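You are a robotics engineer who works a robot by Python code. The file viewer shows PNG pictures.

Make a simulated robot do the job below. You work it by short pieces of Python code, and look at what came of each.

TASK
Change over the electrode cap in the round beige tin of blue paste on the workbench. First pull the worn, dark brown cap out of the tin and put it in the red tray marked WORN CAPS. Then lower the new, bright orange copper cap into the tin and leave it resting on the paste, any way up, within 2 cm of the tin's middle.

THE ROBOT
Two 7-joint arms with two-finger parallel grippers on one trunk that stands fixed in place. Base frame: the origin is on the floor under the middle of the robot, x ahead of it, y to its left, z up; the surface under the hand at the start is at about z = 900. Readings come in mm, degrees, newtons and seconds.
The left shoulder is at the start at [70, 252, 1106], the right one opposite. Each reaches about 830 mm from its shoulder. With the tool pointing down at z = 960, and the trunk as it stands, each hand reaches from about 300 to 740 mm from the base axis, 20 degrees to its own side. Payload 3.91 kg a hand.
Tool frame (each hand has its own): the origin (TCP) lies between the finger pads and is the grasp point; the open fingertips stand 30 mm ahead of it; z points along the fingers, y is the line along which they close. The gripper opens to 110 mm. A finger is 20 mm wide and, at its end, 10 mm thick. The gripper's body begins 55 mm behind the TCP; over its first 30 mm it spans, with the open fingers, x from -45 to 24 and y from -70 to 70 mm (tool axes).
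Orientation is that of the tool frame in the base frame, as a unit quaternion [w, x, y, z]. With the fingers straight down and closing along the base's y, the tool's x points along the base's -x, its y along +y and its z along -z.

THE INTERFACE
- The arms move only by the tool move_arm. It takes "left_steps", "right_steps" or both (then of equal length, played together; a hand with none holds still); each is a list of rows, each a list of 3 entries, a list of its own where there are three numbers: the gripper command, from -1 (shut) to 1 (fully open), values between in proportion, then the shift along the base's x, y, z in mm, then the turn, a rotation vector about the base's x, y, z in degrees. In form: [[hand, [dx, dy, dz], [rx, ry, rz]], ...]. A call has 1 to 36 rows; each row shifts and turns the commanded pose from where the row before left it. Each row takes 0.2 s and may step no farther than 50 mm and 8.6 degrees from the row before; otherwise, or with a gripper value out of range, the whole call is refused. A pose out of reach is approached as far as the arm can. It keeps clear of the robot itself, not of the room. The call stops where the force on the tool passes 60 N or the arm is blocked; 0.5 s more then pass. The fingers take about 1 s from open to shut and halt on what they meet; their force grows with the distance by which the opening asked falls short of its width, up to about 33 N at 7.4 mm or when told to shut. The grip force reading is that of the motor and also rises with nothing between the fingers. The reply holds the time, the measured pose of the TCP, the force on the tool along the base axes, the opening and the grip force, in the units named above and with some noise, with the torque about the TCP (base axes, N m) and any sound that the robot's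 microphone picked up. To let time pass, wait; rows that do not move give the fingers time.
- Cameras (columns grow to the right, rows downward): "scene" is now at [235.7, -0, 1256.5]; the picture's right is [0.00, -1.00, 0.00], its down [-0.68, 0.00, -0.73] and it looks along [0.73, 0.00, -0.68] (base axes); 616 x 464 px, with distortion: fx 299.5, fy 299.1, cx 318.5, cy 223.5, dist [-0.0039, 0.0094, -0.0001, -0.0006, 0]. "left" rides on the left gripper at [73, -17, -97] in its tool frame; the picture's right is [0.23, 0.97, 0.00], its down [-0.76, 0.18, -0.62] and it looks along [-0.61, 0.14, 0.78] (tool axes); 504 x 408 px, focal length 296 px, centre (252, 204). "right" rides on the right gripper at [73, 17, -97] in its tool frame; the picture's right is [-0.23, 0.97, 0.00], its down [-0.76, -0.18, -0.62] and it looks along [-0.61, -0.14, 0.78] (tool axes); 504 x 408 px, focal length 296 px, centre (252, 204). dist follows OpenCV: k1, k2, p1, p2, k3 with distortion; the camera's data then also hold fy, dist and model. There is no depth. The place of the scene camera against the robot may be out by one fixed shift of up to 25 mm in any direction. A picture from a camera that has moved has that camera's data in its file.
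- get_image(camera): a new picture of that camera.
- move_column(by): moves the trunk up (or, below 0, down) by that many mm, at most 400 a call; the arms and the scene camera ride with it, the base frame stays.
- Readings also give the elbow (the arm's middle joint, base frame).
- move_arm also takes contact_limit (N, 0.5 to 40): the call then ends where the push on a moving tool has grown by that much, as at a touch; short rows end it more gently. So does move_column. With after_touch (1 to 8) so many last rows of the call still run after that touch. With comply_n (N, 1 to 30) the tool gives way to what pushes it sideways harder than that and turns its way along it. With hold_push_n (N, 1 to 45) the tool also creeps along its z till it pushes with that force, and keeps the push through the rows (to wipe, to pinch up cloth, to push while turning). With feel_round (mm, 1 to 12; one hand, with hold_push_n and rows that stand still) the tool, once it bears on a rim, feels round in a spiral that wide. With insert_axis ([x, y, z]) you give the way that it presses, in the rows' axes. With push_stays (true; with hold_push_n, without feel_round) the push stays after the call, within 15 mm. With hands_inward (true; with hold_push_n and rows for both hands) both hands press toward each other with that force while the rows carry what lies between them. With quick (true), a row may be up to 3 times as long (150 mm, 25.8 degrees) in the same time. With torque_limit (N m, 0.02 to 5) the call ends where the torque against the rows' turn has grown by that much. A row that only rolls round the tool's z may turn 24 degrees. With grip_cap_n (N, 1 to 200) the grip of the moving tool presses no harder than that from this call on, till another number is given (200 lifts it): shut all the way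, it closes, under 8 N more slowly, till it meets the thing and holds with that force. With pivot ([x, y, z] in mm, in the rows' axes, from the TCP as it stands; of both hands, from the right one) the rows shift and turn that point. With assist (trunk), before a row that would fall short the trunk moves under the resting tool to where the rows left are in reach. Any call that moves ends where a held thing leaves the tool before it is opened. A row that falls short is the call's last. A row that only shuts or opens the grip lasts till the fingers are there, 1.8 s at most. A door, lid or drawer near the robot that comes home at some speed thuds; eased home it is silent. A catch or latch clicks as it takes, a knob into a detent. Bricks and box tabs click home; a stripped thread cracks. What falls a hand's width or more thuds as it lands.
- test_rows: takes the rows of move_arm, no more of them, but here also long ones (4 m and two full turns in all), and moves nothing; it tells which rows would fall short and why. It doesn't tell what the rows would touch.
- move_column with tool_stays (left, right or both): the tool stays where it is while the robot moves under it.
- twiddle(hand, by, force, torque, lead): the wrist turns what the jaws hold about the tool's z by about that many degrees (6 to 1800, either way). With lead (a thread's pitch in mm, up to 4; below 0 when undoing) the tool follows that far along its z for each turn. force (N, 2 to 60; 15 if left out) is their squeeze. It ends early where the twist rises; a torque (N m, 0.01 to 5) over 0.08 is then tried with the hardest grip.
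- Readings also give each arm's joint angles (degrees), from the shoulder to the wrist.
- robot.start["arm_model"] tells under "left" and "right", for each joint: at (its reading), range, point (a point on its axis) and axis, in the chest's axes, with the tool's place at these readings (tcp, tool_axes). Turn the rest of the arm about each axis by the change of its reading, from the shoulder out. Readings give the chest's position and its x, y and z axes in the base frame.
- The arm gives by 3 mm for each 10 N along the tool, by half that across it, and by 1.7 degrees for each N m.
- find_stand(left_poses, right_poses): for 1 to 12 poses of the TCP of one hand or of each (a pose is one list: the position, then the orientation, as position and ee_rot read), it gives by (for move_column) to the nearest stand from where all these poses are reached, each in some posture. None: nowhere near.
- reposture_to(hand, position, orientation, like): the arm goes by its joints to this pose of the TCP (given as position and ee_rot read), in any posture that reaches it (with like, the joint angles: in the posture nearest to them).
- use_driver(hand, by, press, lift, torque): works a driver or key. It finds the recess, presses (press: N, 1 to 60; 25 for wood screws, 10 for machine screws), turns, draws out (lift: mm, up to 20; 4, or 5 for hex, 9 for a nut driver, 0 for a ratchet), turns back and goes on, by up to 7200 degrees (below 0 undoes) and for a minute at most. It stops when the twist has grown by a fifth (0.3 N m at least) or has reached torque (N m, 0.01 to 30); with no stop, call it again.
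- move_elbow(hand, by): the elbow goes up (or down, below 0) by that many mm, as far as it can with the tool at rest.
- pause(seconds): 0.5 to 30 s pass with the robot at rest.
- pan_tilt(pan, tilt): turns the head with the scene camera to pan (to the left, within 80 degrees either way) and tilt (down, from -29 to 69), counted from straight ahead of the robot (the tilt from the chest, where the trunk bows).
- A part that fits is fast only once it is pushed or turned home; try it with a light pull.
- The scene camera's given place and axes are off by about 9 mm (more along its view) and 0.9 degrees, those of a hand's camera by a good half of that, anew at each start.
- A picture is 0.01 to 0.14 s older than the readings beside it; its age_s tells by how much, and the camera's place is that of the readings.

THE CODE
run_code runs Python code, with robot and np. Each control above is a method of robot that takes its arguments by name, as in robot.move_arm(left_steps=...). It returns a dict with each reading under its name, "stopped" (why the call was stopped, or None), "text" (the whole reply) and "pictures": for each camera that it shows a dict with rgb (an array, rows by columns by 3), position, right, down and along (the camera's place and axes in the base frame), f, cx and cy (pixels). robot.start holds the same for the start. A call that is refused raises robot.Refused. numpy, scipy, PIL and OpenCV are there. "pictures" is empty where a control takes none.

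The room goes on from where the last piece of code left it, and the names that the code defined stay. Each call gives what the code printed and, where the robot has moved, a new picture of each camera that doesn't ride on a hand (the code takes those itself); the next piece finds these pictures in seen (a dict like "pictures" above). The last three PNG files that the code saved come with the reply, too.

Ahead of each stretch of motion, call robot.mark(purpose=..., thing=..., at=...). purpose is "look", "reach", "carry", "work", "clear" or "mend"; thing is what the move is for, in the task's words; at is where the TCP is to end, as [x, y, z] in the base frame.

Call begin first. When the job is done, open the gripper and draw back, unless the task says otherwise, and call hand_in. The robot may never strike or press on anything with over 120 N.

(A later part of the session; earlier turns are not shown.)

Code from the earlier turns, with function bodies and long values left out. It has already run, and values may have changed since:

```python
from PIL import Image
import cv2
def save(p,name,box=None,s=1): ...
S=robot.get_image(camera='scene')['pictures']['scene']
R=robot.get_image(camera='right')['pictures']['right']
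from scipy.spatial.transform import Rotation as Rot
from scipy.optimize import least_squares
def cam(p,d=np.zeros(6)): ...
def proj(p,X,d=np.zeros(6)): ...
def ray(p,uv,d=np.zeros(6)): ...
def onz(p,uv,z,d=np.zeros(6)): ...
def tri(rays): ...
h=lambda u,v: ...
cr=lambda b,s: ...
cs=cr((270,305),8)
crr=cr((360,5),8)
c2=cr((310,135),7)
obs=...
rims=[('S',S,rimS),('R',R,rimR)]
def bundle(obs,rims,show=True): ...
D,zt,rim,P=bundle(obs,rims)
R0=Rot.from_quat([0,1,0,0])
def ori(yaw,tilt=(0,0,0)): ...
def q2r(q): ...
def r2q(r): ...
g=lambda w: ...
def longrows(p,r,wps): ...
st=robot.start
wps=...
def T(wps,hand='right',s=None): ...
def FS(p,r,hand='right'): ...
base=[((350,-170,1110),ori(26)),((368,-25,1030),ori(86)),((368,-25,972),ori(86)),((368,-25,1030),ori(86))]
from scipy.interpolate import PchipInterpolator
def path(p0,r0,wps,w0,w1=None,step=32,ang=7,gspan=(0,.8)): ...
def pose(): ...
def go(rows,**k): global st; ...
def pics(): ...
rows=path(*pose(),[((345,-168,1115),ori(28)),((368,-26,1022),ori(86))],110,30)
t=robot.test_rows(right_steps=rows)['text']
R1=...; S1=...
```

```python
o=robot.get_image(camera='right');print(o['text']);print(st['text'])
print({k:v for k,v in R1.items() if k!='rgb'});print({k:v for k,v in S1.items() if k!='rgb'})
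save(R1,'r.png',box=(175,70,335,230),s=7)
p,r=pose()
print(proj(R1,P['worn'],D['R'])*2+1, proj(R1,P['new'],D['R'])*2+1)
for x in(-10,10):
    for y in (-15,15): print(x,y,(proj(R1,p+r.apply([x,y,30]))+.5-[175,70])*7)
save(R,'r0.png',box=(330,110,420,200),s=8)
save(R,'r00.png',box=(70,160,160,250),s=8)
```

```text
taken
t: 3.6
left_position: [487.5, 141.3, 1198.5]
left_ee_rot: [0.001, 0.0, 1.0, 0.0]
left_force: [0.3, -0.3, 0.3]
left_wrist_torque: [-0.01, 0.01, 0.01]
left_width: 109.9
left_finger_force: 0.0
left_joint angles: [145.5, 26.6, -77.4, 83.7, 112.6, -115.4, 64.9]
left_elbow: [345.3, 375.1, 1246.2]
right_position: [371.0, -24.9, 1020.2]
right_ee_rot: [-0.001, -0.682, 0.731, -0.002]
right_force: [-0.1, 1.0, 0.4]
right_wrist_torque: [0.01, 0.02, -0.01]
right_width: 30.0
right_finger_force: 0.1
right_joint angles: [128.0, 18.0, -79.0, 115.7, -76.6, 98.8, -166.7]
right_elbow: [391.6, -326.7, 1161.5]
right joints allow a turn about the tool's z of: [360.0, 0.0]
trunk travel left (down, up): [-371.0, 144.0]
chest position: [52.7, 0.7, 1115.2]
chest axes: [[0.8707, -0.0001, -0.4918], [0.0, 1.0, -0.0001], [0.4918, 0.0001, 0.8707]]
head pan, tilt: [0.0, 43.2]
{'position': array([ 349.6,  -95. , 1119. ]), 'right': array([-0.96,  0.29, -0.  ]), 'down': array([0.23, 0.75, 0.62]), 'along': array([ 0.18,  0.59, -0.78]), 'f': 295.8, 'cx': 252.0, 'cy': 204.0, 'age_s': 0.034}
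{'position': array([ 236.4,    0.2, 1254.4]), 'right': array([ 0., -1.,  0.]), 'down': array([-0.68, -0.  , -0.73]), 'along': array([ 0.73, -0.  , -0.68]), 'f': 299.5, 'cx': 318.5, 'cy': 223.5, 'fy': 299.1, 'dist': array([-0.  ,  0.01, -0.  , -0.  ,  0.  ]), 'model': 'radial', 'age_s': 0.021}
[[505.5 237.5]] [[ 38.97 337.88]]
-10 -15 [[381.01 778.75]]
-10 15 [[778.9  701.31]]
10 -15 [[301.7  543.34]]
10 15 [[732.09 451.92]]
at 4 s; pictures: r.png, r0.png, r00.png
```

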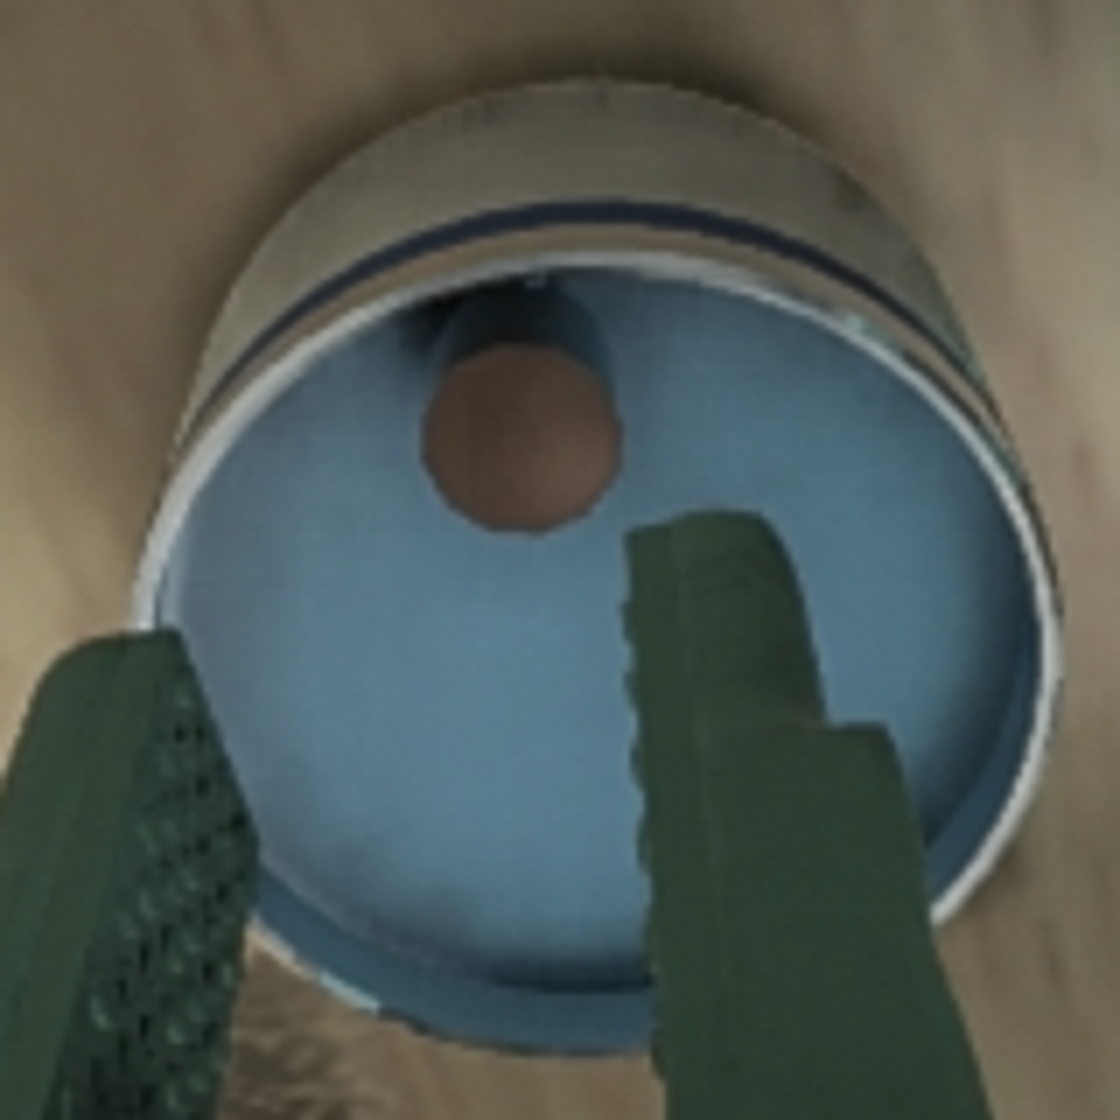

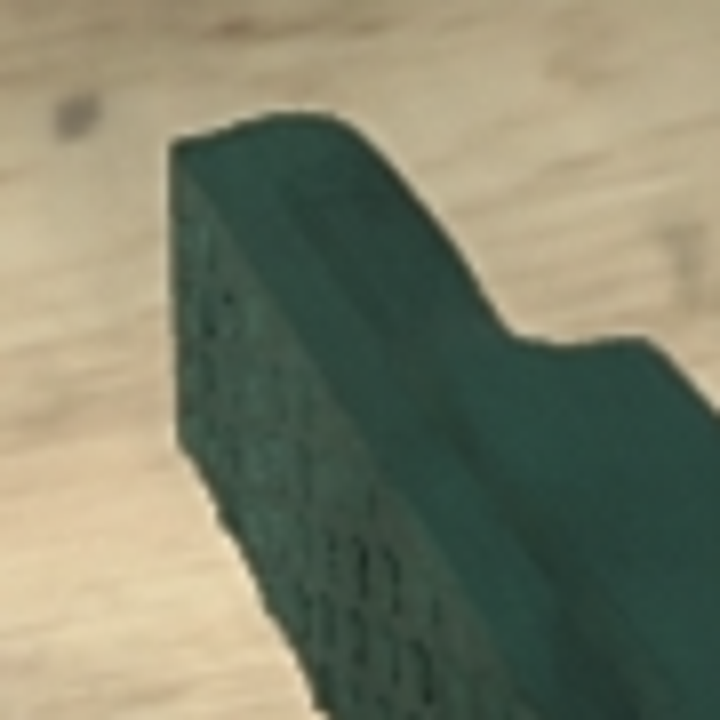

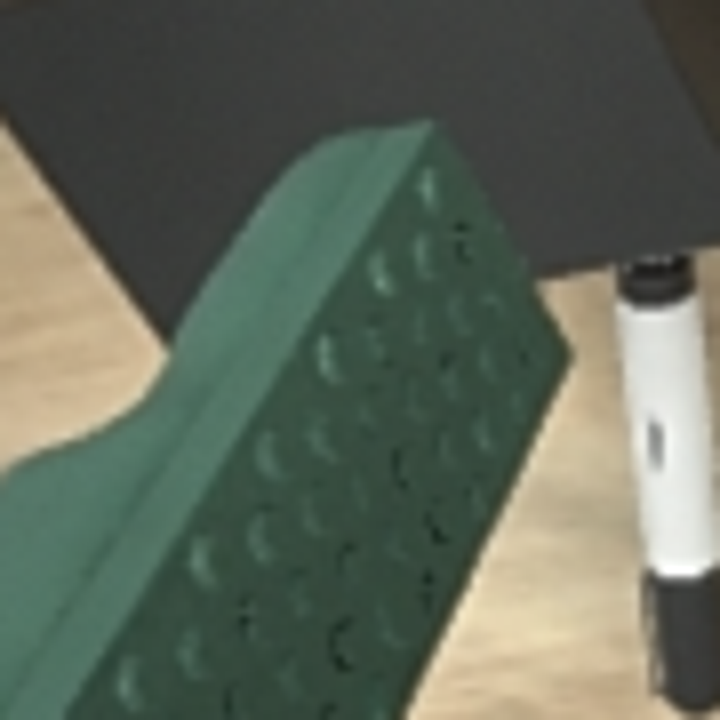

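```python
c1=cr((175,70),7);ca=cr((330,110),8);cb=cr((70,160),8)
p0=np.array(robot.start['right_position']);r0=q2r(robot.start['right_ee_rot']);p1,r1=pose()
fing=[(R,p0,r0,(1,55),ca(172,143)),(R,p0,r0,(-1,55),ca(178,442)),(R,p0,r0,(1,-55),cb(433,120)),(R,p0,r0,(-1,-55),cb(572,355)),
(R1,p1,r1,(1,-15),c1(176,628)),(R1,p1,r1,(-1,-15),c1(262,852)),(R1,p1,r1,(1,15),c1(624,533))]
obs1=obs+[('worn','R',R1,c1(522,438)),('new','R',R1,h(36,358)),('s3','R',R1,h(233,108)),('s5','R',R1,h(393,32))]
rimR1=[c1(*q) for q in [(146,600),(180,495),(250,398),(350,318),(450,276),(600,257),(720,272),(850,322),(950,410),(1020,520),(1052,660),(1035,770),(985,865),(945,910),(270,945),(360,1000),(470,1042),(580,1054)]]
rims1=rims+[('R',R1,rimR1)]
def bundle(obs,rims,fing,sp=5,sa=.7):
    names=sorted({o[0] for o in obs})
    X0=np.array([tri([ray(o[2],o[3]) for o in obs if o[0]==n])[0] for n in names])
    def un(x): return {'S':x[:6],'R':x[6:12],'L':x[12:18]},x[18],x[19:23],dict(zip(names,x[26:].reshape(-1,3))),x[23:26]
    def f(x):
        D,zt,rim,P,F=un(x); r=[D['S']/[10,10,12,.7,.7,.7],D['R']/[sp,sp,sp,sa,sa,sa],D['L']/[sp,sp,sp,sa,sa,sa],[(zt-900)/8],(F-[10,0,30])/[1,.7,1]]
        for n,c,p,uv in obs: r.append((proj(p,P[n],D[c])[0]-uv)/.7)
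        for im,p,rr,(sx,y),uv in fing: r.append((proj(im,p+rr.apply([sx*F[0],y+np.sign(y)*F[1],F[2]]),D['R'])[0]-uv)/.7)
        for n in names:
            if n[0]=='s': r.append([(P[n][2]-zt)/.4])
        for c,p,pts in rims:
            r.append([(np.linalg.norm(onz(p,q,rim[2],D[c])[:2]-rim[:2])-rim[3])/.7 for q in pts])
        return np.concatenate(r)
    s=least_squares(f,np.r_[np.zeros(18),900,365,-8,950,48,10,0,30,X0.ravel()])
    D,zt,rim,P,F=un(s.x); sd=un(np.sqrt(np.diag(np.linalg.inv(s.jac.T@s.jac))))
    print('cost',s.cost,len(s.fun),D,'zt',zt,sd[1],'rim',rim,sd[2],'F',F)
    for n in names:
        if n[0] not in 'sk':print(n,P[n],sd[3][n])
    return D,zt,rim,P
bundle(obs1,rims1,[])
D,zt,rim,P=bundle(obs1,rims1,fing)
for z in np.arange(rim[2]-16,rim[2]-5,2):
    print(round(z,1),np.array([np.linalg.norm(onz(R1,c1(*q),z,D['R'])[:2]-rim[:2]) for q in [(580,993),(480,982),(350,925),(280,872)]]+[np.linalg.norm(onz(S,cs(440,128),z,D['S'])[:2]-rim[:2]),np.linalg.norm(onz(R,crr(560,697),z,D['R'])[:2]-rim[:2])]),np.linalg.norm(onz(S,cs(692,511),z,D['S'])[:2]-P['worn'][:2]).round(1))
for q in [(421,440),(623,436),(522,342),(522,534),(160,600),(1040,660),(600,266)]: print(onz(R1,c1(*q),P['worn'][2],D['R']),np.linalg.norm(onz(R1,c1(*q),rim[2],D['R'])[:2]-rim[:2]))
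```

```text
cost 12.421403688210518 148 {'S': array([-12.42,   3.6 ,   8.74,   0.17,   0.14,   0.16]), 'R': array([ 6.73, -1.22, -0.16,  0.43,  0.37,  0.08]), 'L': array([ 0.18, -0.29, -3.13,  0.06,  0.15,  0.18])} zt 900.1204539373869 4.15667629570736 rim [367.4    5.66 951.22  42.78] [1.49 1.43 3.71 0.38] F [10. -0. 30.]
new [570.94 -20.8  907.56] [3.88 2.5  4.65]
worn [365.   -25.03 957.31] [1.52 1.4  3.92]
cost 30.373758084809765 162 {'S': array([-10.72,   6.08,   8.47,   0.52,   0.3 ,   0.09]), 'R': array([ 7.51, -6.07, -1.41, -0.26, -0.05,  0.06]), 'L': array([-1.23, -0.5 , -3.32,  0.07, -0.05,  0.05])} zt 900.6374580268808 2.646341186676614 rim [367.26   2.96 950.58  42.78] [0.33 0.78 1.7  0.25] F [ 9.9   0.97 29.93]
new [571.21 -23.89 908.21] [3.17 1.3  3.24]
worn [364.71 -27.69 956.41] [0.51 0.81 2.1 ]
934.6 [48.02 47.94 46.41 45.62 45.48 44.92] 4.8
936.6 [46.34 46.32 44.99 44.38 44.35 43.66] 5.6
938.6 [44.66 44.69 43.58 43.17 43.23 42.4 ] 6.4
940.6 [42.99 43.07 42.18 41.97 42.11 41.14] 7.1
942.6 [41.31 41.45 40.79 40.8  40.98 39.89] 7.9
944.6 [39.63 39.84 39.42 39.65 39.86 38.65] 8.7
[372.69 -30.12 956.41] 31.306813780741976
[356.6  -25.57 956.41] 27.777248685146205
[362.17 -35.72 956.41] 36.6586825612683
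[367.28 -19.46 956.41] 19.583139256966096
[399.43 -22.63 956.41] 41.214651581771875
[326.88   5.87 956.41] 41.43227655967703
[354.46 -39.83 956.41] 42.48799475926112
at 4 s; pictures: none, as the robot has not moved
```

```python
robot.mark(purpose='reach',thing='worn, dark brown cap',at=[365.2,-21.2,976])
go(path(*pose(),[((365.2,-21.2,993),ori(86))],30,23,step=14))
S2,R2=pics()
def overlay(im,name,box,s,extra=[]):
    a=np.array(Image.fromarray(im['rgb'].astype(np.uint8)).crop(box).resize(((box[2]-box[0])*s,(box[3]-box[1])*s),Image.BICUBIC))
    for X in extra:
        for u in (proj(im,X,D['S' if 'dist' in im else 'R'])+.5-box[:2])*s: cv2.circle(a,tuple(int(k) for k in u),2,(255,255,0),-1)
    Image.fromarray(a).save(name)
def circ(c,r,n=24): t=np.linspace(0,2*np.pi,n,endpoint=False);return np.array(c[:3])+r*np.stack([np.cos(t),np.sin(t),0*t],1)
overlay(R2,'r.png',(160,70,340,250),6,[circ(rim,rim[3],48),circ(P['worn'],8.2)])
```

```text
{'stopped': None, 't': 5.1, 'right_position': [363.8, -21.0, 994.1], 'right_ee_rot': [0.002, -0.683, 0.73, 0.001], 'right_force': [-0.4, -0.3, 0.3], 'right_wrist_torque': [0.0, 0.0, 0.0], 'right_width': 23.0, 'right_finger_force': 0.1, 'right_joint angles': [125.2, 18.2, -81.0, 118.2, -80.1, 96.6, -165.1], 'right_elbow': [393.2, -327.5, 1143.3], "right joints allow a turn about the tool's z of": [360.0, 0.0]}
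at 5 s; pictures: scene, r.png
```

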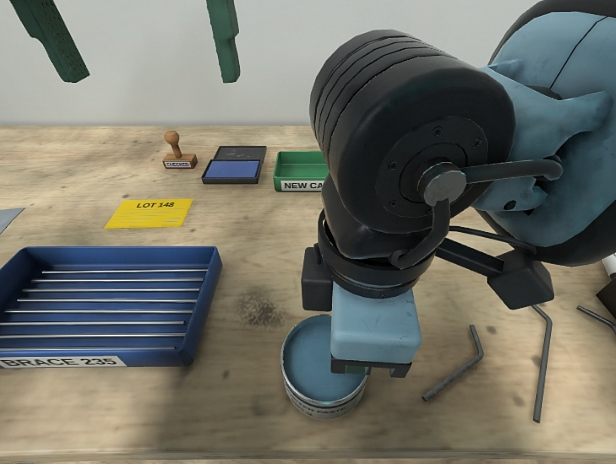

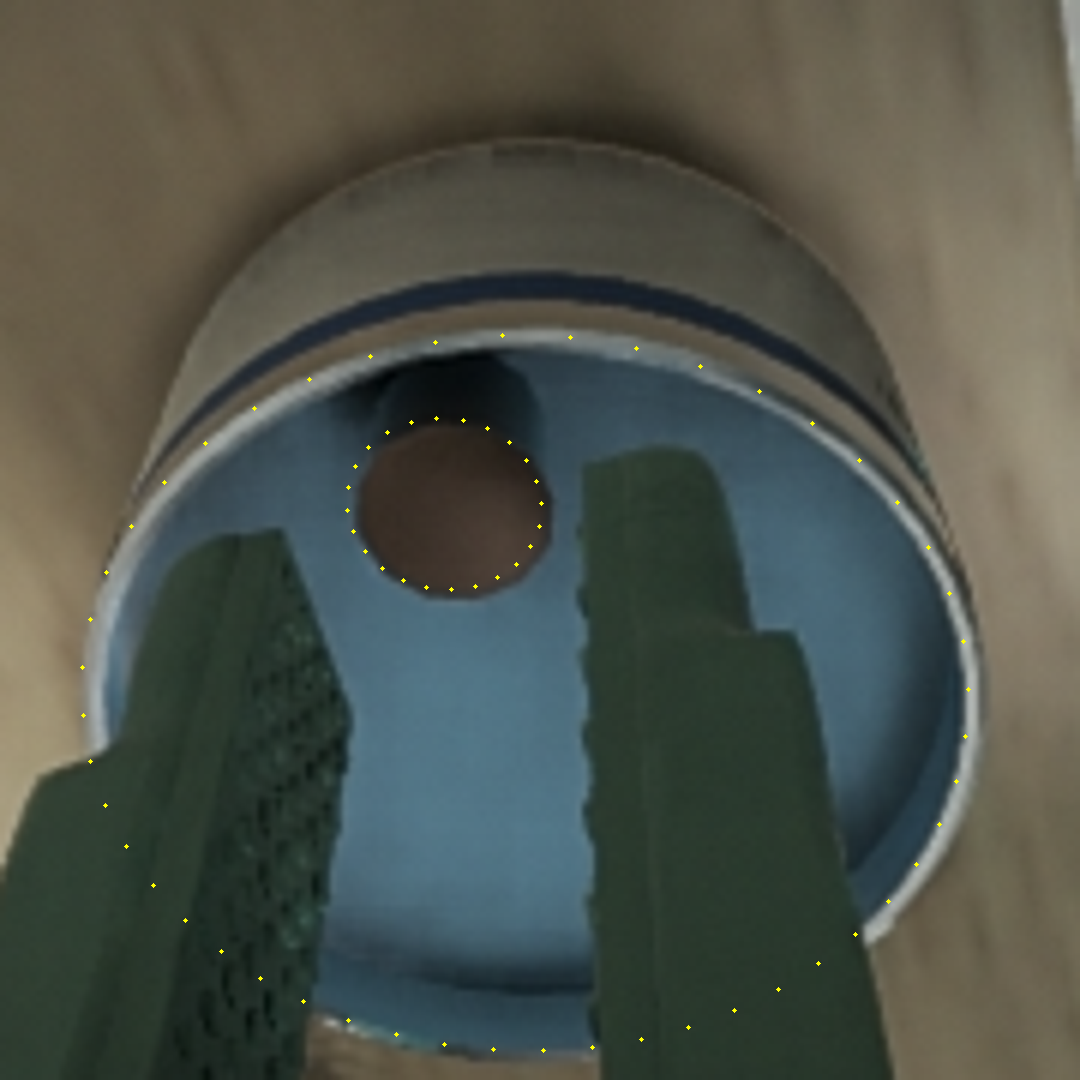

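```python
c3=cr((160,70),6)
obs2=obs1+[('worn','R',R2,c3(455,512))]
rims2=rims1+[('R',R2,[c3(*q) for q in [(95,700),(110,590),(170,485),(280,398),(400,350),(530,337),(660,357),(780,405),(880,480),(950,585),(973,700),(950,830),(890,915),(400,1041),(550,1057)]])]
D,zt,rim,P=bundle(obs2,rims2,fing)
c=onz(R2,c3(455,512),P['worn'][2],D['R']);print('cap',c)
u=c[:2]-rim[:2];rad=np.linalg.norm(u);u/=rad
tgt=np.r_[c[:2]-6.3*u,P['worn'][2]-10.5+30];print(rad,tgt)
assert np.linalg.norm(tgt-[364.5,-21,976])<3
robot.mark(purpose='reach',thing='worn, dark brown cap',at=tgt.tolist())
go(path(*pose(),[(tgt,ori(86))],23,23,step=6),contact_limit=4)
S3,R3=pics()
overlay(R3,'r.png',(150,80,340,270),6,[circ(rim,rim[3],48),circ(P['worn'],8.2)])
```

```text
cost 36.90776348570368 179 {'S': array([-10.3 ,   6.09,   8.52,   0.52,   0.27,   0.07]), 'R': array([ 7.37, -6.05, -1.49, -0.27, -0.01,  0.06]), 'L': array([-1.43, -0.77, -3.44,  0.11, -0.07,  0.04])} zt 901.5462806868338 2.452219549265714 rim [366.84   2.64 951.74  42.61] [0.29 0.69 1.48 0.22] F [ 9.91  0.97 29.87]
new [570.44 -24.02 908.9 ] [3.06 1.26 3.11]
worn [364.12 -27.9  957.71] [0.43 0.75 1.8 ]
cap [363.74 -27.63 957.71]
30.42460341439576 [364.38 -21.36 977.21]
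{'stopped': "stopped in row 6 (right hand): the force on the tool changed by as much as was asked; the commanded pose now lies on the row's line, as far along as the tool got", 't': 7.0, 'right_position': [363.5, -23.0, 980.3], 'right_ee_rot': [0.002, -0.68, 0.733, 0.002], 'right_force': [0.4, -0.5, 0.7], 'right_wrist_torque': [-0.01, 0.03, 0.01], 'right_width': 22.8, 'right_finger_force': 0.0, 'right_joint angles': [123.9, 18.4, -82.1, 119.0, -81.9, 95.8, -164.4], 'right_elbow': [390.6, -328.5, 1131.9], "right joints allow a turn about the tool's z of": [350.0, 0.0]}
at 7 s; pictures: scene, r.png
```

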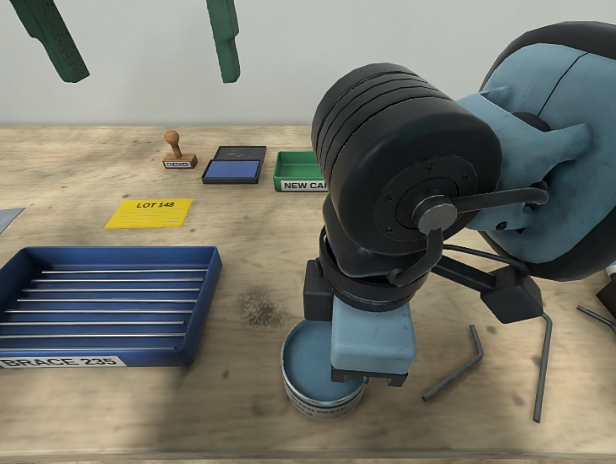

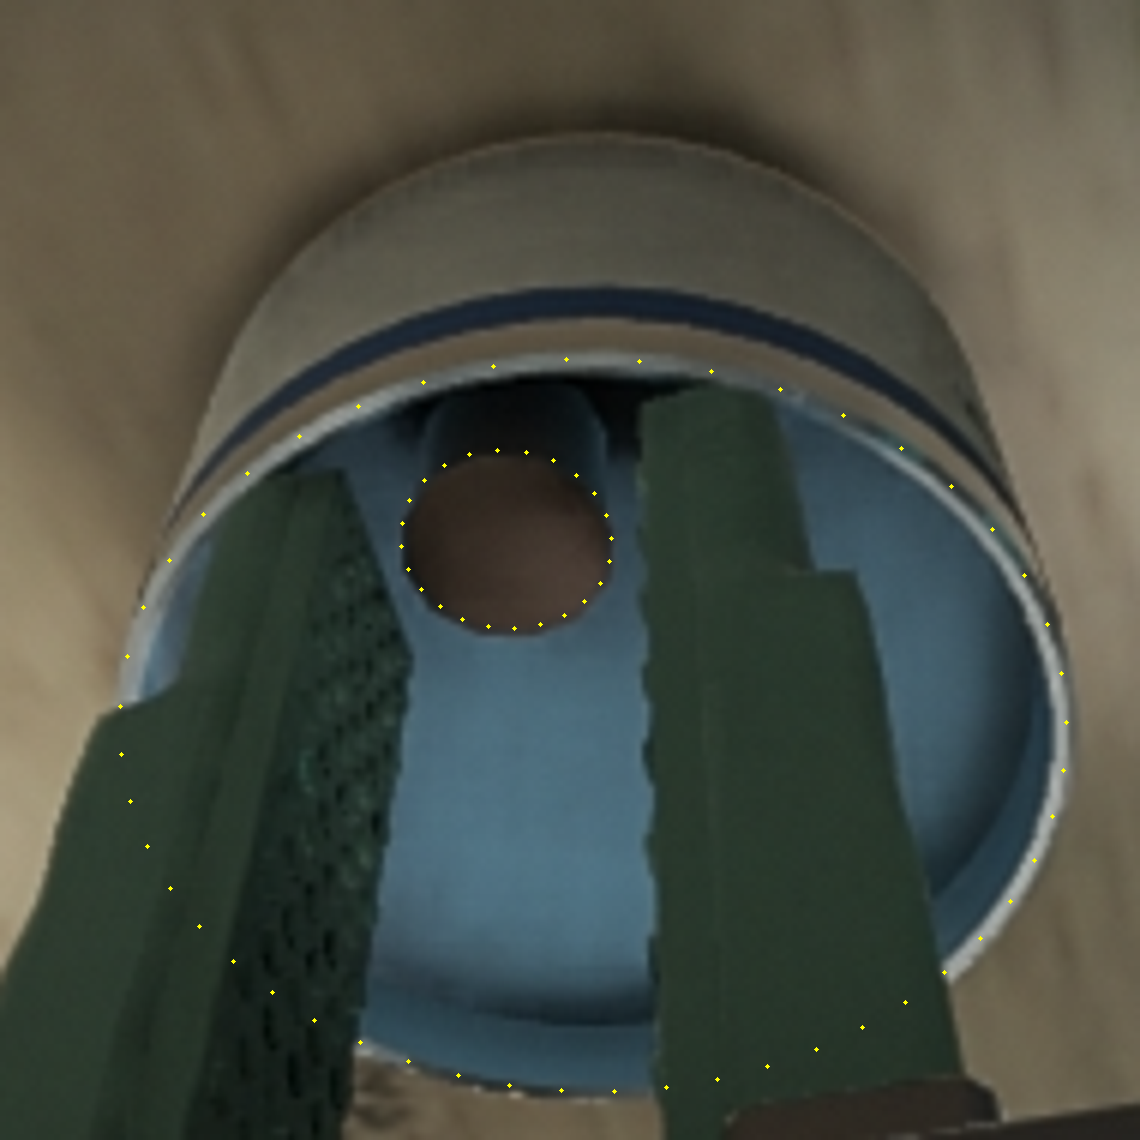

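```python
robot.mark(purpose='reach',thing='worn, dark brown cap',at=[363.5,-23,980.3])
go([[-1,[0,0,0],[0,0,0]]],grip_cap_n=25)
S4,R4=pics()
overlay(R4,'r.png',(150,80,340,270),5,[circ(rim,rim[3],48),circ(P['worn'],8.2)])
```

```text
{'stopped': None, 't': 7.8, 'right_position': [363.4, -23.0, 980.5], 'right_ee_rot': [0.001, -0.68, 0.733, 0.0], 'right_force': [0.3, -0.2, -0.4], 'right_mean force': [-0.19, -0.11, 0.36], 'right_wrist_torque': [0.01, 0.0, 0.02], 'right_width': 15.7, 'right_finger_force': 20.0, 'right_joint angles': [124.0, 18.3, -82.2, 118.9, -81.8, 96.0, -164.4], 'right_elbow': [393.9, -328.6, 1133.9], "right joints allow a turn about the tool's z of": [350.0, 0.0]}
at 8 s; pictures: scene, r.png
```

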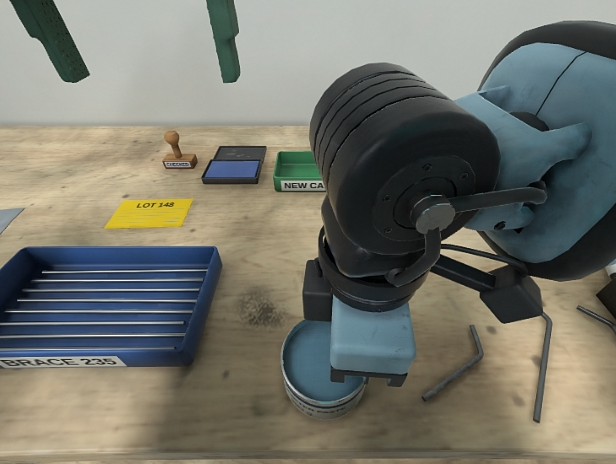

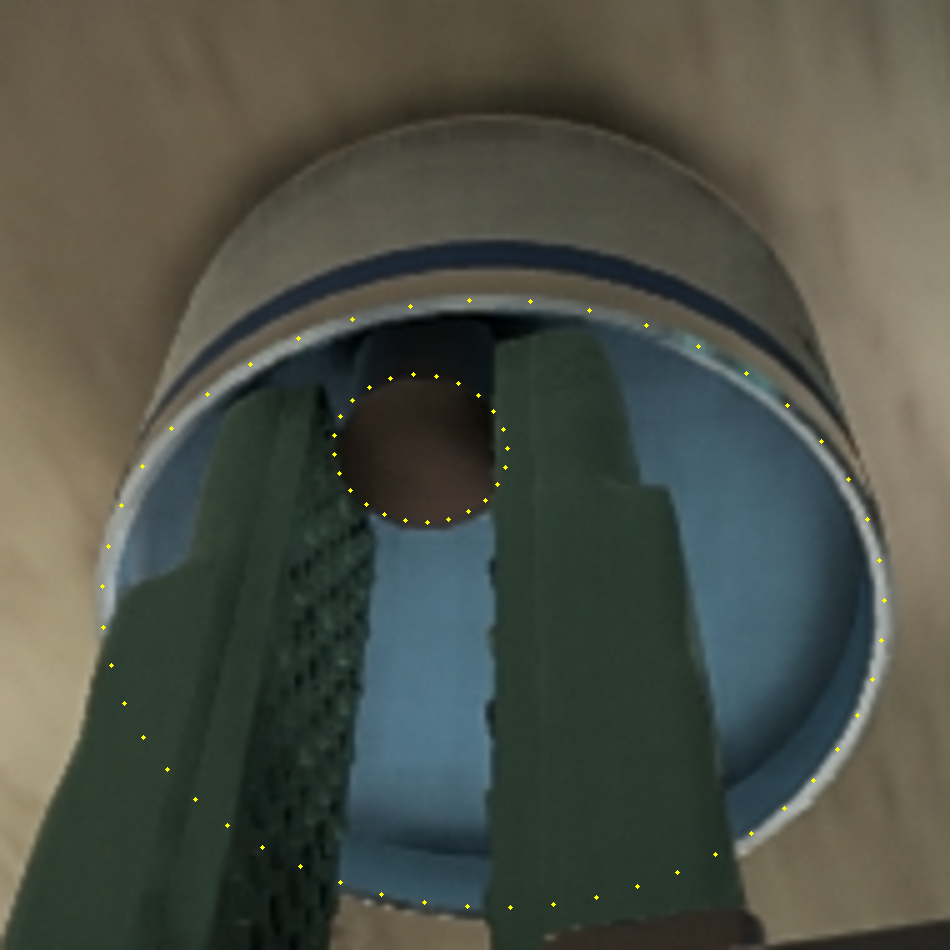

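```python
robot.mark(purpose='work',thing='worn, dark brown cap',at=[363.5,-22,1008.5])
go([[-1,[0,dy,dz],[0,0,0]] for dy,dz in ((0,1.5),(0,2.5),(0,3),(0,3),(0,4),(.5,5),(.5,5),(0,4))])
S5,R5=pics()
overlay(R5,'r.png',(150,60,340,250),5,[circ(rim,rim[3],48)])
for q in [(335,275),(655,120),(930,255),(607,445)]: print('tray',onz(S,c2(*q),zt+28,D['S']))
for q in [(328,380),(595,545),(903,350),(640,210)]: print('trayb',onz(S,c2(*q),zt,D['S']))
```

```text
{'stopped': None, 't': 9.7, 'right_position': [363.3, -21.5, 1008.5], 'right_ee_rot': [0.001, -0.68, 0.733, 0.0], 'right_force': [-0.9, -0.6, -0.1], 'right_wrist_torque': [-0.02, -0.02, 0.03], 'right_width': 15.7, 'right_finger_force': 20.7, 'right_joint angles': [126.3, 17.6, -79.4, 117.4, -78.4, 98.1, -164.5], 'right_elbow': [390.9, -323.0, 1145.6], "right joints allow a turn about the tool's z of": [350.0, -10.0]}
tray [720.57 -66.52 929.55]
tray [ 804.83 -171.64  929.55]
tray [ 730.49 -231.91  929.55]
tray [ 645.32 -125.93  929.55]
trayb [710.77 -66.12 901.55]
trayb [ 640.21 -126.89  901.55]
trayb [ 725.01 -230.49  901.55]
trayb [ 799.43 -171.28  901.55]
at 10 s; pictures: scene, r.png
```

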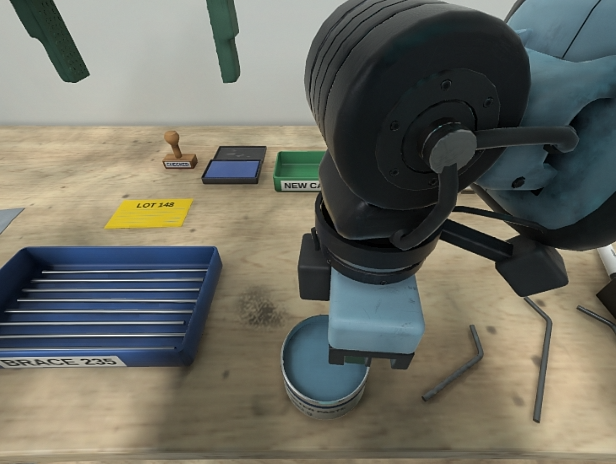

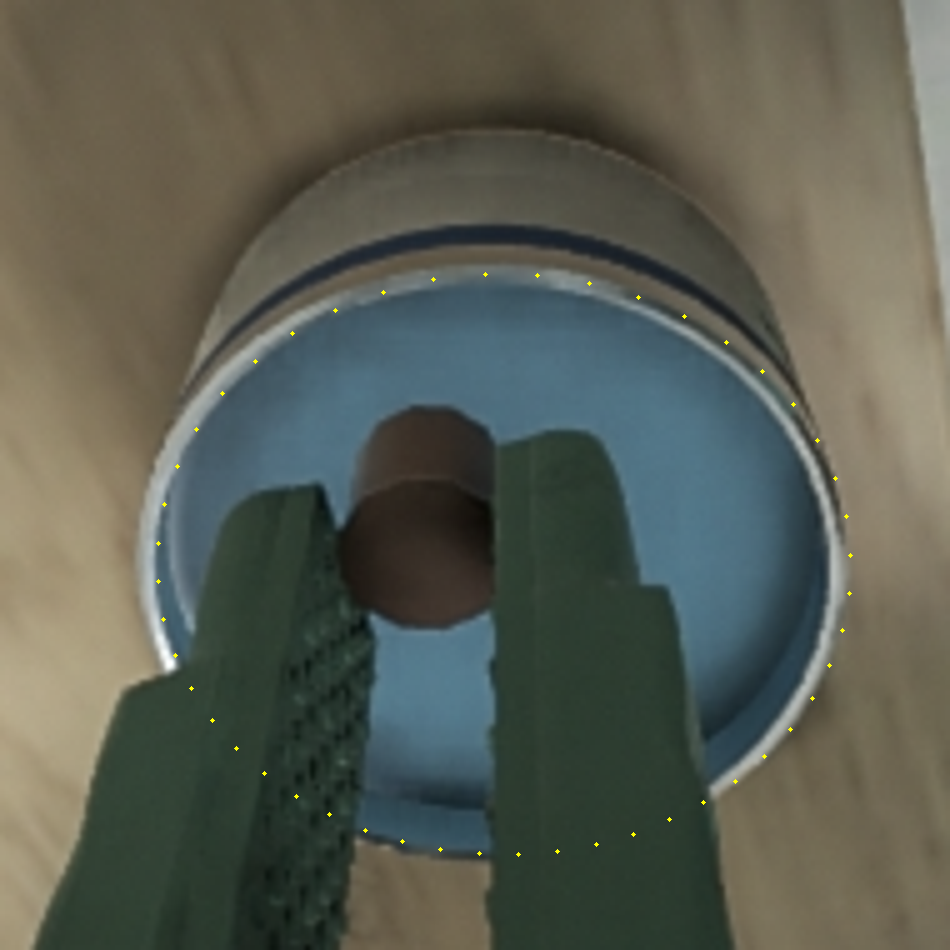

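```python
rT=Rot.from_euler('z',18,degrees=True)*Rot.from_euler('y',-26,degrees=True)*R0
rows=path(*pose(),[((520,-85,1022),ori(52,(0,-10,0))),((701,-150,985),rT)],0,0,step=34,ang=7)
t=robot.test_rows(right_steps=rows+[[-1,[0,0,-45],[0,0,0]]])['text'];print(len(rows),t)
if t.startswith('every'):
    robot.mark(purpose='carry',thing='worn, dark brown cap to the red tray marked WORN CAPS',at=[701,-150,946])
    go(rows)
    S6,R6=pics();save(S6,'s.png',box=(280,60,520,280),s=4);save(R6,'r.png',s=2)
```

```text
14 every row is in reach
{'stopped': None, 't': 12.9, 'right_position': [701.4, -148.8, 983.5], 'right_ee_rot': [0.222, -0.154, 0.962, 0.037], 'right_force': [-0.9, -0.2, -0.5], 'right_wrist_torque': [-0.01, 0.0, -0.02], 'right_width': 15.3, 'right_finger_force': 26.6, 'right_joint angles': [119.9, 25.2, -81.2, 69.6, -104.2, 75.1, -153.3], 'right_elbow': [384.3, -367.7, 1109.8], "right joints allow a turn about the tool's z of": [350.0, -20.0]}
at 13 s; pictures: scene, s.png, r.png
```

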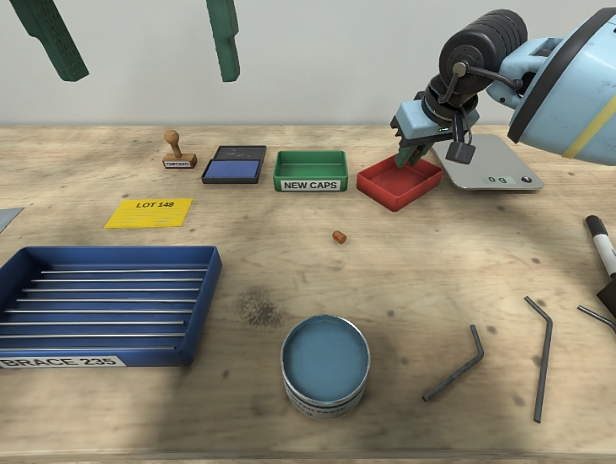

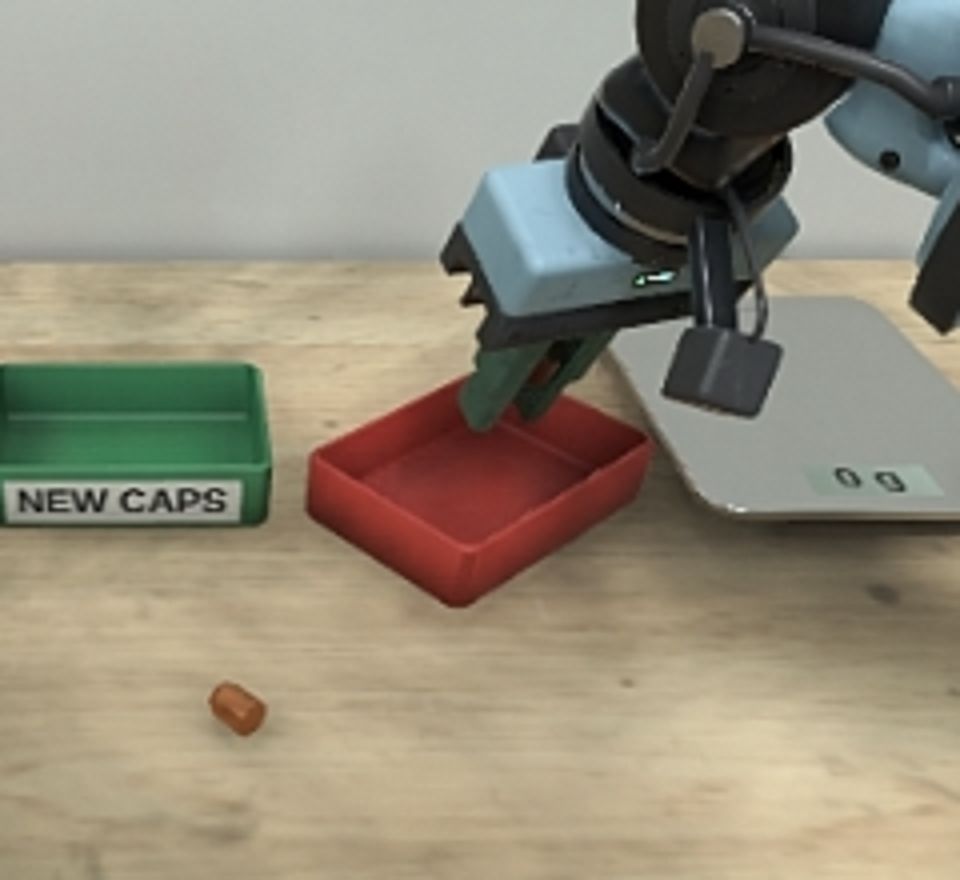

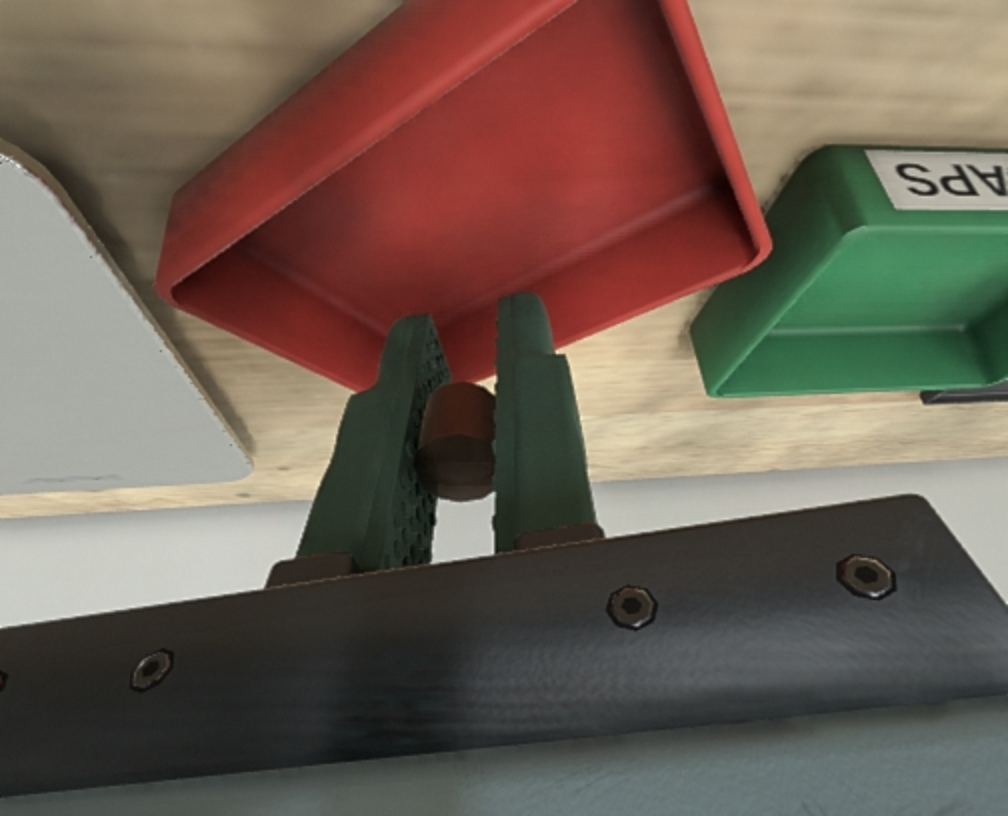

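```python
p,r=pose()
def ony(im,uv,p,r):
    c,v=ray(im,uv,D['R']);c=r.inv().apply(c-p);v=r.inv().apply(v);return c-v*c[1]/v[1]
print('end face',ony(R6,h(459,467),p,r),'far',ony(R6,h(463,385),p,r))
c6=cr((280,60),4)
X,e=tri([ray(S6,c6(545,368),D['S']),ray(R6,h(460,440),D['R'])]);print(r.inv().apply(X-p),e)
for a,b in [(c2(335,275),h(765,255)),(c2(930,255),h(163,295)),(c2(640,210),h(425,350))]:
    print(tri([ray(S,a,D['S']),ray(R6,b,D['R'])]))
for z in (900,903,906): print(z,onz(R6,h(262,265),z,D['R']),onz(R6,h(690,195),z,D['R']),onz(R6,h(550,272),z,D['R']),onz(S,c2(640,210),z,D['S']),onz(S,c2(820,300),z,D['S']))
S7,R7=pics()
save(R7,'r.png',box=(170,130,310,290),s=6);save(S7,'s.png',box=(385,125,445,180),s=14)
print(st['text'])
```

```text
end face [  3.6    0.   -18.27] far [ 5.44 -0.    4.14]
[ 12.63   3.   -21.21] [np.float64(0.2), np.float64(0.2)]
(array([706.87, -64.56, 937.52]), [np.float64(0.9), np.float64(0.9)])
(array([ 707.79, -218.25,  944.96]), [np.float64(2.2), np.float64(2.2)])
(array([ 754.12, -156.25,  931.63]), [np.float64(1.9), np.float64(1.9)])
900 [ 752.52 -208.31  900.  ] [720.83 -70.92 900.  ] [ 757.82 -109.66  900.  ] [ 801.95 -172.09  900.  ] [ 752.41 -214.72  900.  ]
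903 [ 748.94 -207.22  903.  ] [717.95 -72.86 903.  ] [ 754.13 -110.75  903.  ] [ 797.06 -170.51  903.  ] [ 747.95 -212.77  903.  ]
906 [ 745.36 -206.14  906.  ] [715.07 -74.81 906.  ] [ 750.43 -111.84  906.  ] [ 792.17 -168.93  906.  ] [ 743.49 -210.82  906.  ]
t: 12.9
left_position: [487.5, 141.2, 1198.4]
left_ee_rot: [0.001, 0.0, 1.0, 0.0]
left_force: [0.2, 0.1, 0.4]
left_wrist_torque: [0.0, 0.01, 0.02]
left_width: 109.9
left_finger_force: 0.0
left_joint angles: [145.6, 26.6, -77.3, 83.7, 112.7, -115.5, 64.9]
left_elbow: [345.6, 375.1, 1246.0]
right_position: [701.4, -148.8, 983.5]
right_ee_rot: [0.222, -0.154, 0.962, 0.037]
right_force: [-0.9, -0.2, -0.5]
right_wrist_torque: [-0.01, 0.0, -0.02]
right_width: 15.3
right_finger_force: 26.6
right_joint angles: [119.9, 25.2, -81.2, 69.6, -104.2, 75.1, -153.3]
right_elbow: [384.3, -367.7, 1109.8]
right joints allow a turn about the tool's z of: [350.0, -20.0]
trunk travel left (down, up): [-369.0, 146.0]
chest position: [53.2, 0.6, 1112.1]
chest axes: [[0.8703, 0.0, -0.4926], [0.0, 1.0, 0.0], [0.4926, 0.0, 0.8703]]
head pan, tilt: [0.0, 43.2]
at 13 s; pictures: r.png, s.png
```

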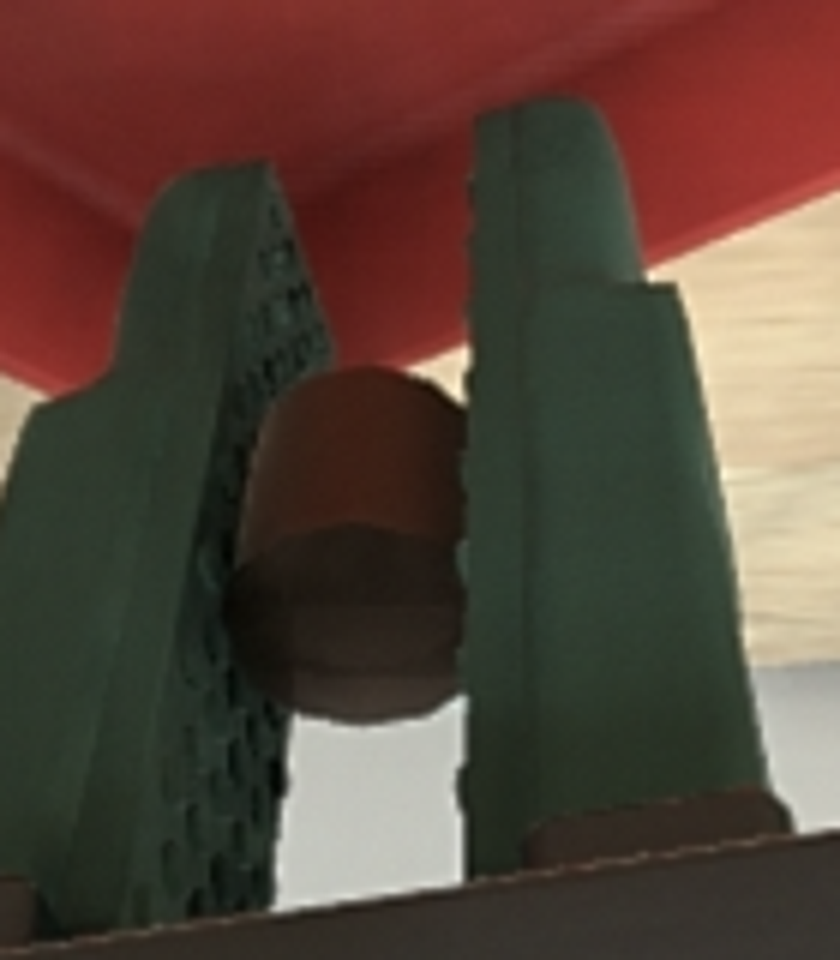

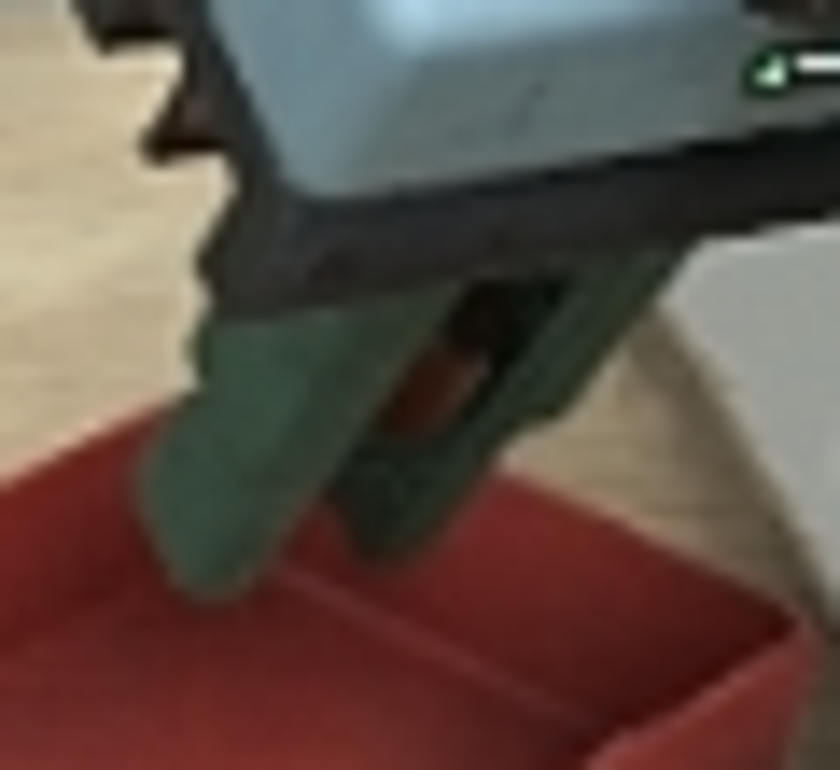

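```python
rows=path(*pose(),[((709,-146,961),rT)],0,0,step=6)
t=robot.test_rows(right_steps=rows+[[-1,[6,2,-24],[0,0,0]]])['text'];print(len(rows),t)
if t.startswith('every'):
    robot.mark(purpose='carry',thing='worn, dark brown cap to the red tray marked WORN CAPS',at=[715,-144,938])
    go(rows,contact_limit=4)
    S8,R8=pics();save(R8,'r.png',s=2)
```

```text
7 every row is in reach
{'stopped': None, 't': 14.7, 'right_position': [708.0, -148.6, 961.3], 'right_ee_rot': [0.222, -0.153, 0.962, 0.036], 'right_force': [0.0, -0.9, -0.5], 'right_wrist_torque': [-0.02, 0.02, -0.01], 'right_width': 15.3, 'right_finger_force': 27.2, 'right_joint angles': [118.1, 24.0, -81.8, 67.3, -105.1, 73.0, -154.2], 'right_elbow': [387.0, -361.9, 1100.4], "right joints allow a turn about the tool's z of": [350.0, -20.0]}
at 15 s; pictures: scene, r.png
```

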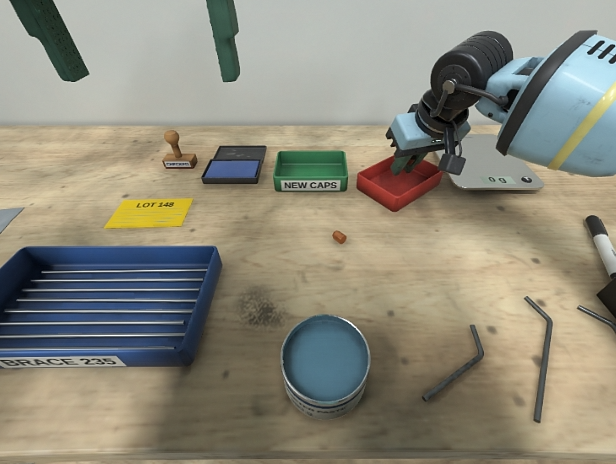

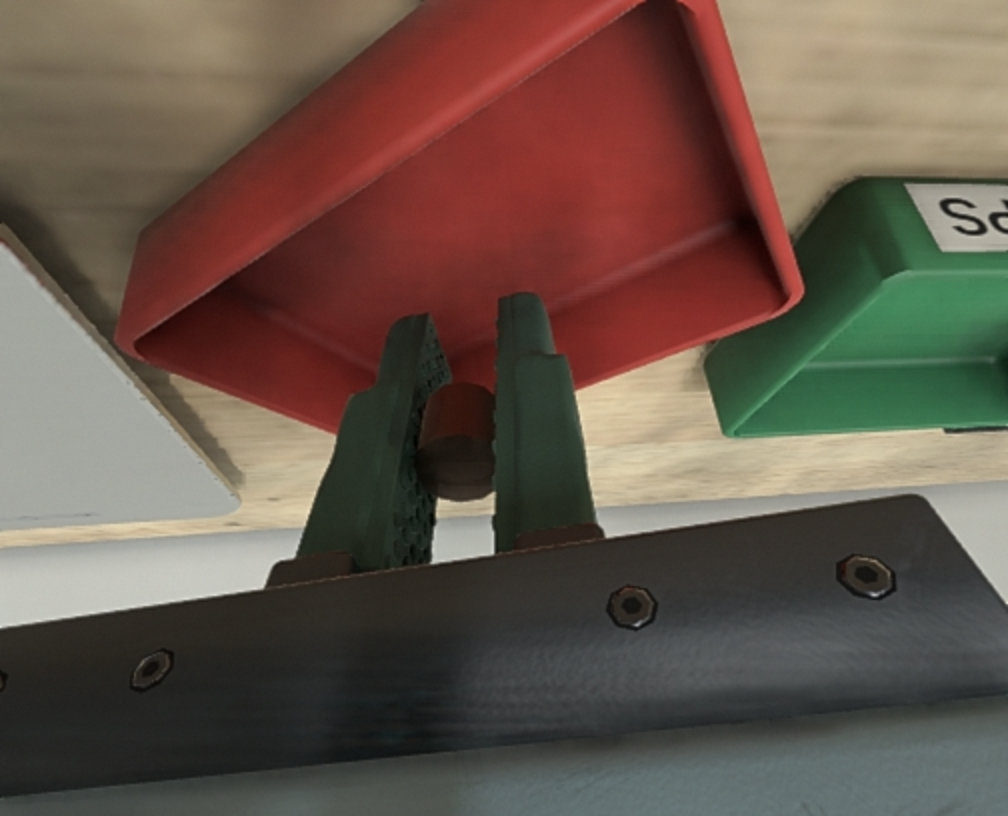

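```python
robot.mark(purpose='carry',thing='worn, dark brown cap to the red tray marked WORN CAPS',at=[712,-146,938])
go(path(*pose(),[((712,-146,938),rT)],0,0,step=6),contact_limit=3)
S9,R9=pics();save(R9,'r0.png',s=1.5)
if st['right_position'][2]<945:
    robot.mark(purpose='clear',thing='worn, dark brown cap',at=st['right_position'])
    go([[g(20),[0,0,0],[0,0,0]],[g(24),[0,0,0],[0,0,0]],[g(28),[0,0,0],[0,0,0]]])
    print(st['text'][:300])
    S10,R10=pics();save(R10,'r.png',s=2)
```

```text
{'stopped': None, 't': 16.4, 'right_position': [714.3, -143.8, 938.3], 'right_ee_rot': [0.222, -0.15, 0.963, 0.035], 'right_force': [-0.1, 0.3, -0.5], 'right_wrist_torque': [-0.01, 0.0, 0.0], 'right_width': 15.3, 'right_finger_force': 26.7, 'right_joint angles': [116.2, 22.9, -82.6, 65.7, -106.4, 70.7, -153.8], 'right_elbow': [388.4, -354.4, 1089.0], "right joints allow a turn about the tool's z of": [350.0, -20.0]}
{'stopped': None, 't': 17.4, 'right_position': [714.4, -143.8, 938.4], 'right_ee_rot': [0.222, -0.15, 0.963, 0.035], 'right_force': [-0.7, -0.1, 0.7], 'right_mean force': [-0.06, -0.02, -0.08], 'right_wrist_torque': [-0.04, 0.03, 0.0], 'right_width': 28.4, 'right_finger_force': 0.2, 'right_joint angles': [116.2, 22.9, -82.6, 65.7, -106.4, 70.7, -153.9], 'right_elbow': [388.4, -354.4, 1089.0], "right joints allow a turn about the tool's z of": [350.0, -20.0]}
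t: 17.4
left_position: [487.4, 141.2, 1198.4]
left_ee_rot: [0.001, 0.0, 1.0, 0.0]
left_force: [-0.5, 0.4, 0.2]
left_mean force: [0.0, 0.08, -0.19]
left_wrist_torque: [-0.01, 0.03, 0.01]
left_width: 109.9
left_finger_force: 0.0
left_joint angles: [145.6, 26.6, -77.3, 83.7, 112.7, -115.5, 64.9]
left_e
at 17 s; pictures: scene, r0.png, r.png
```

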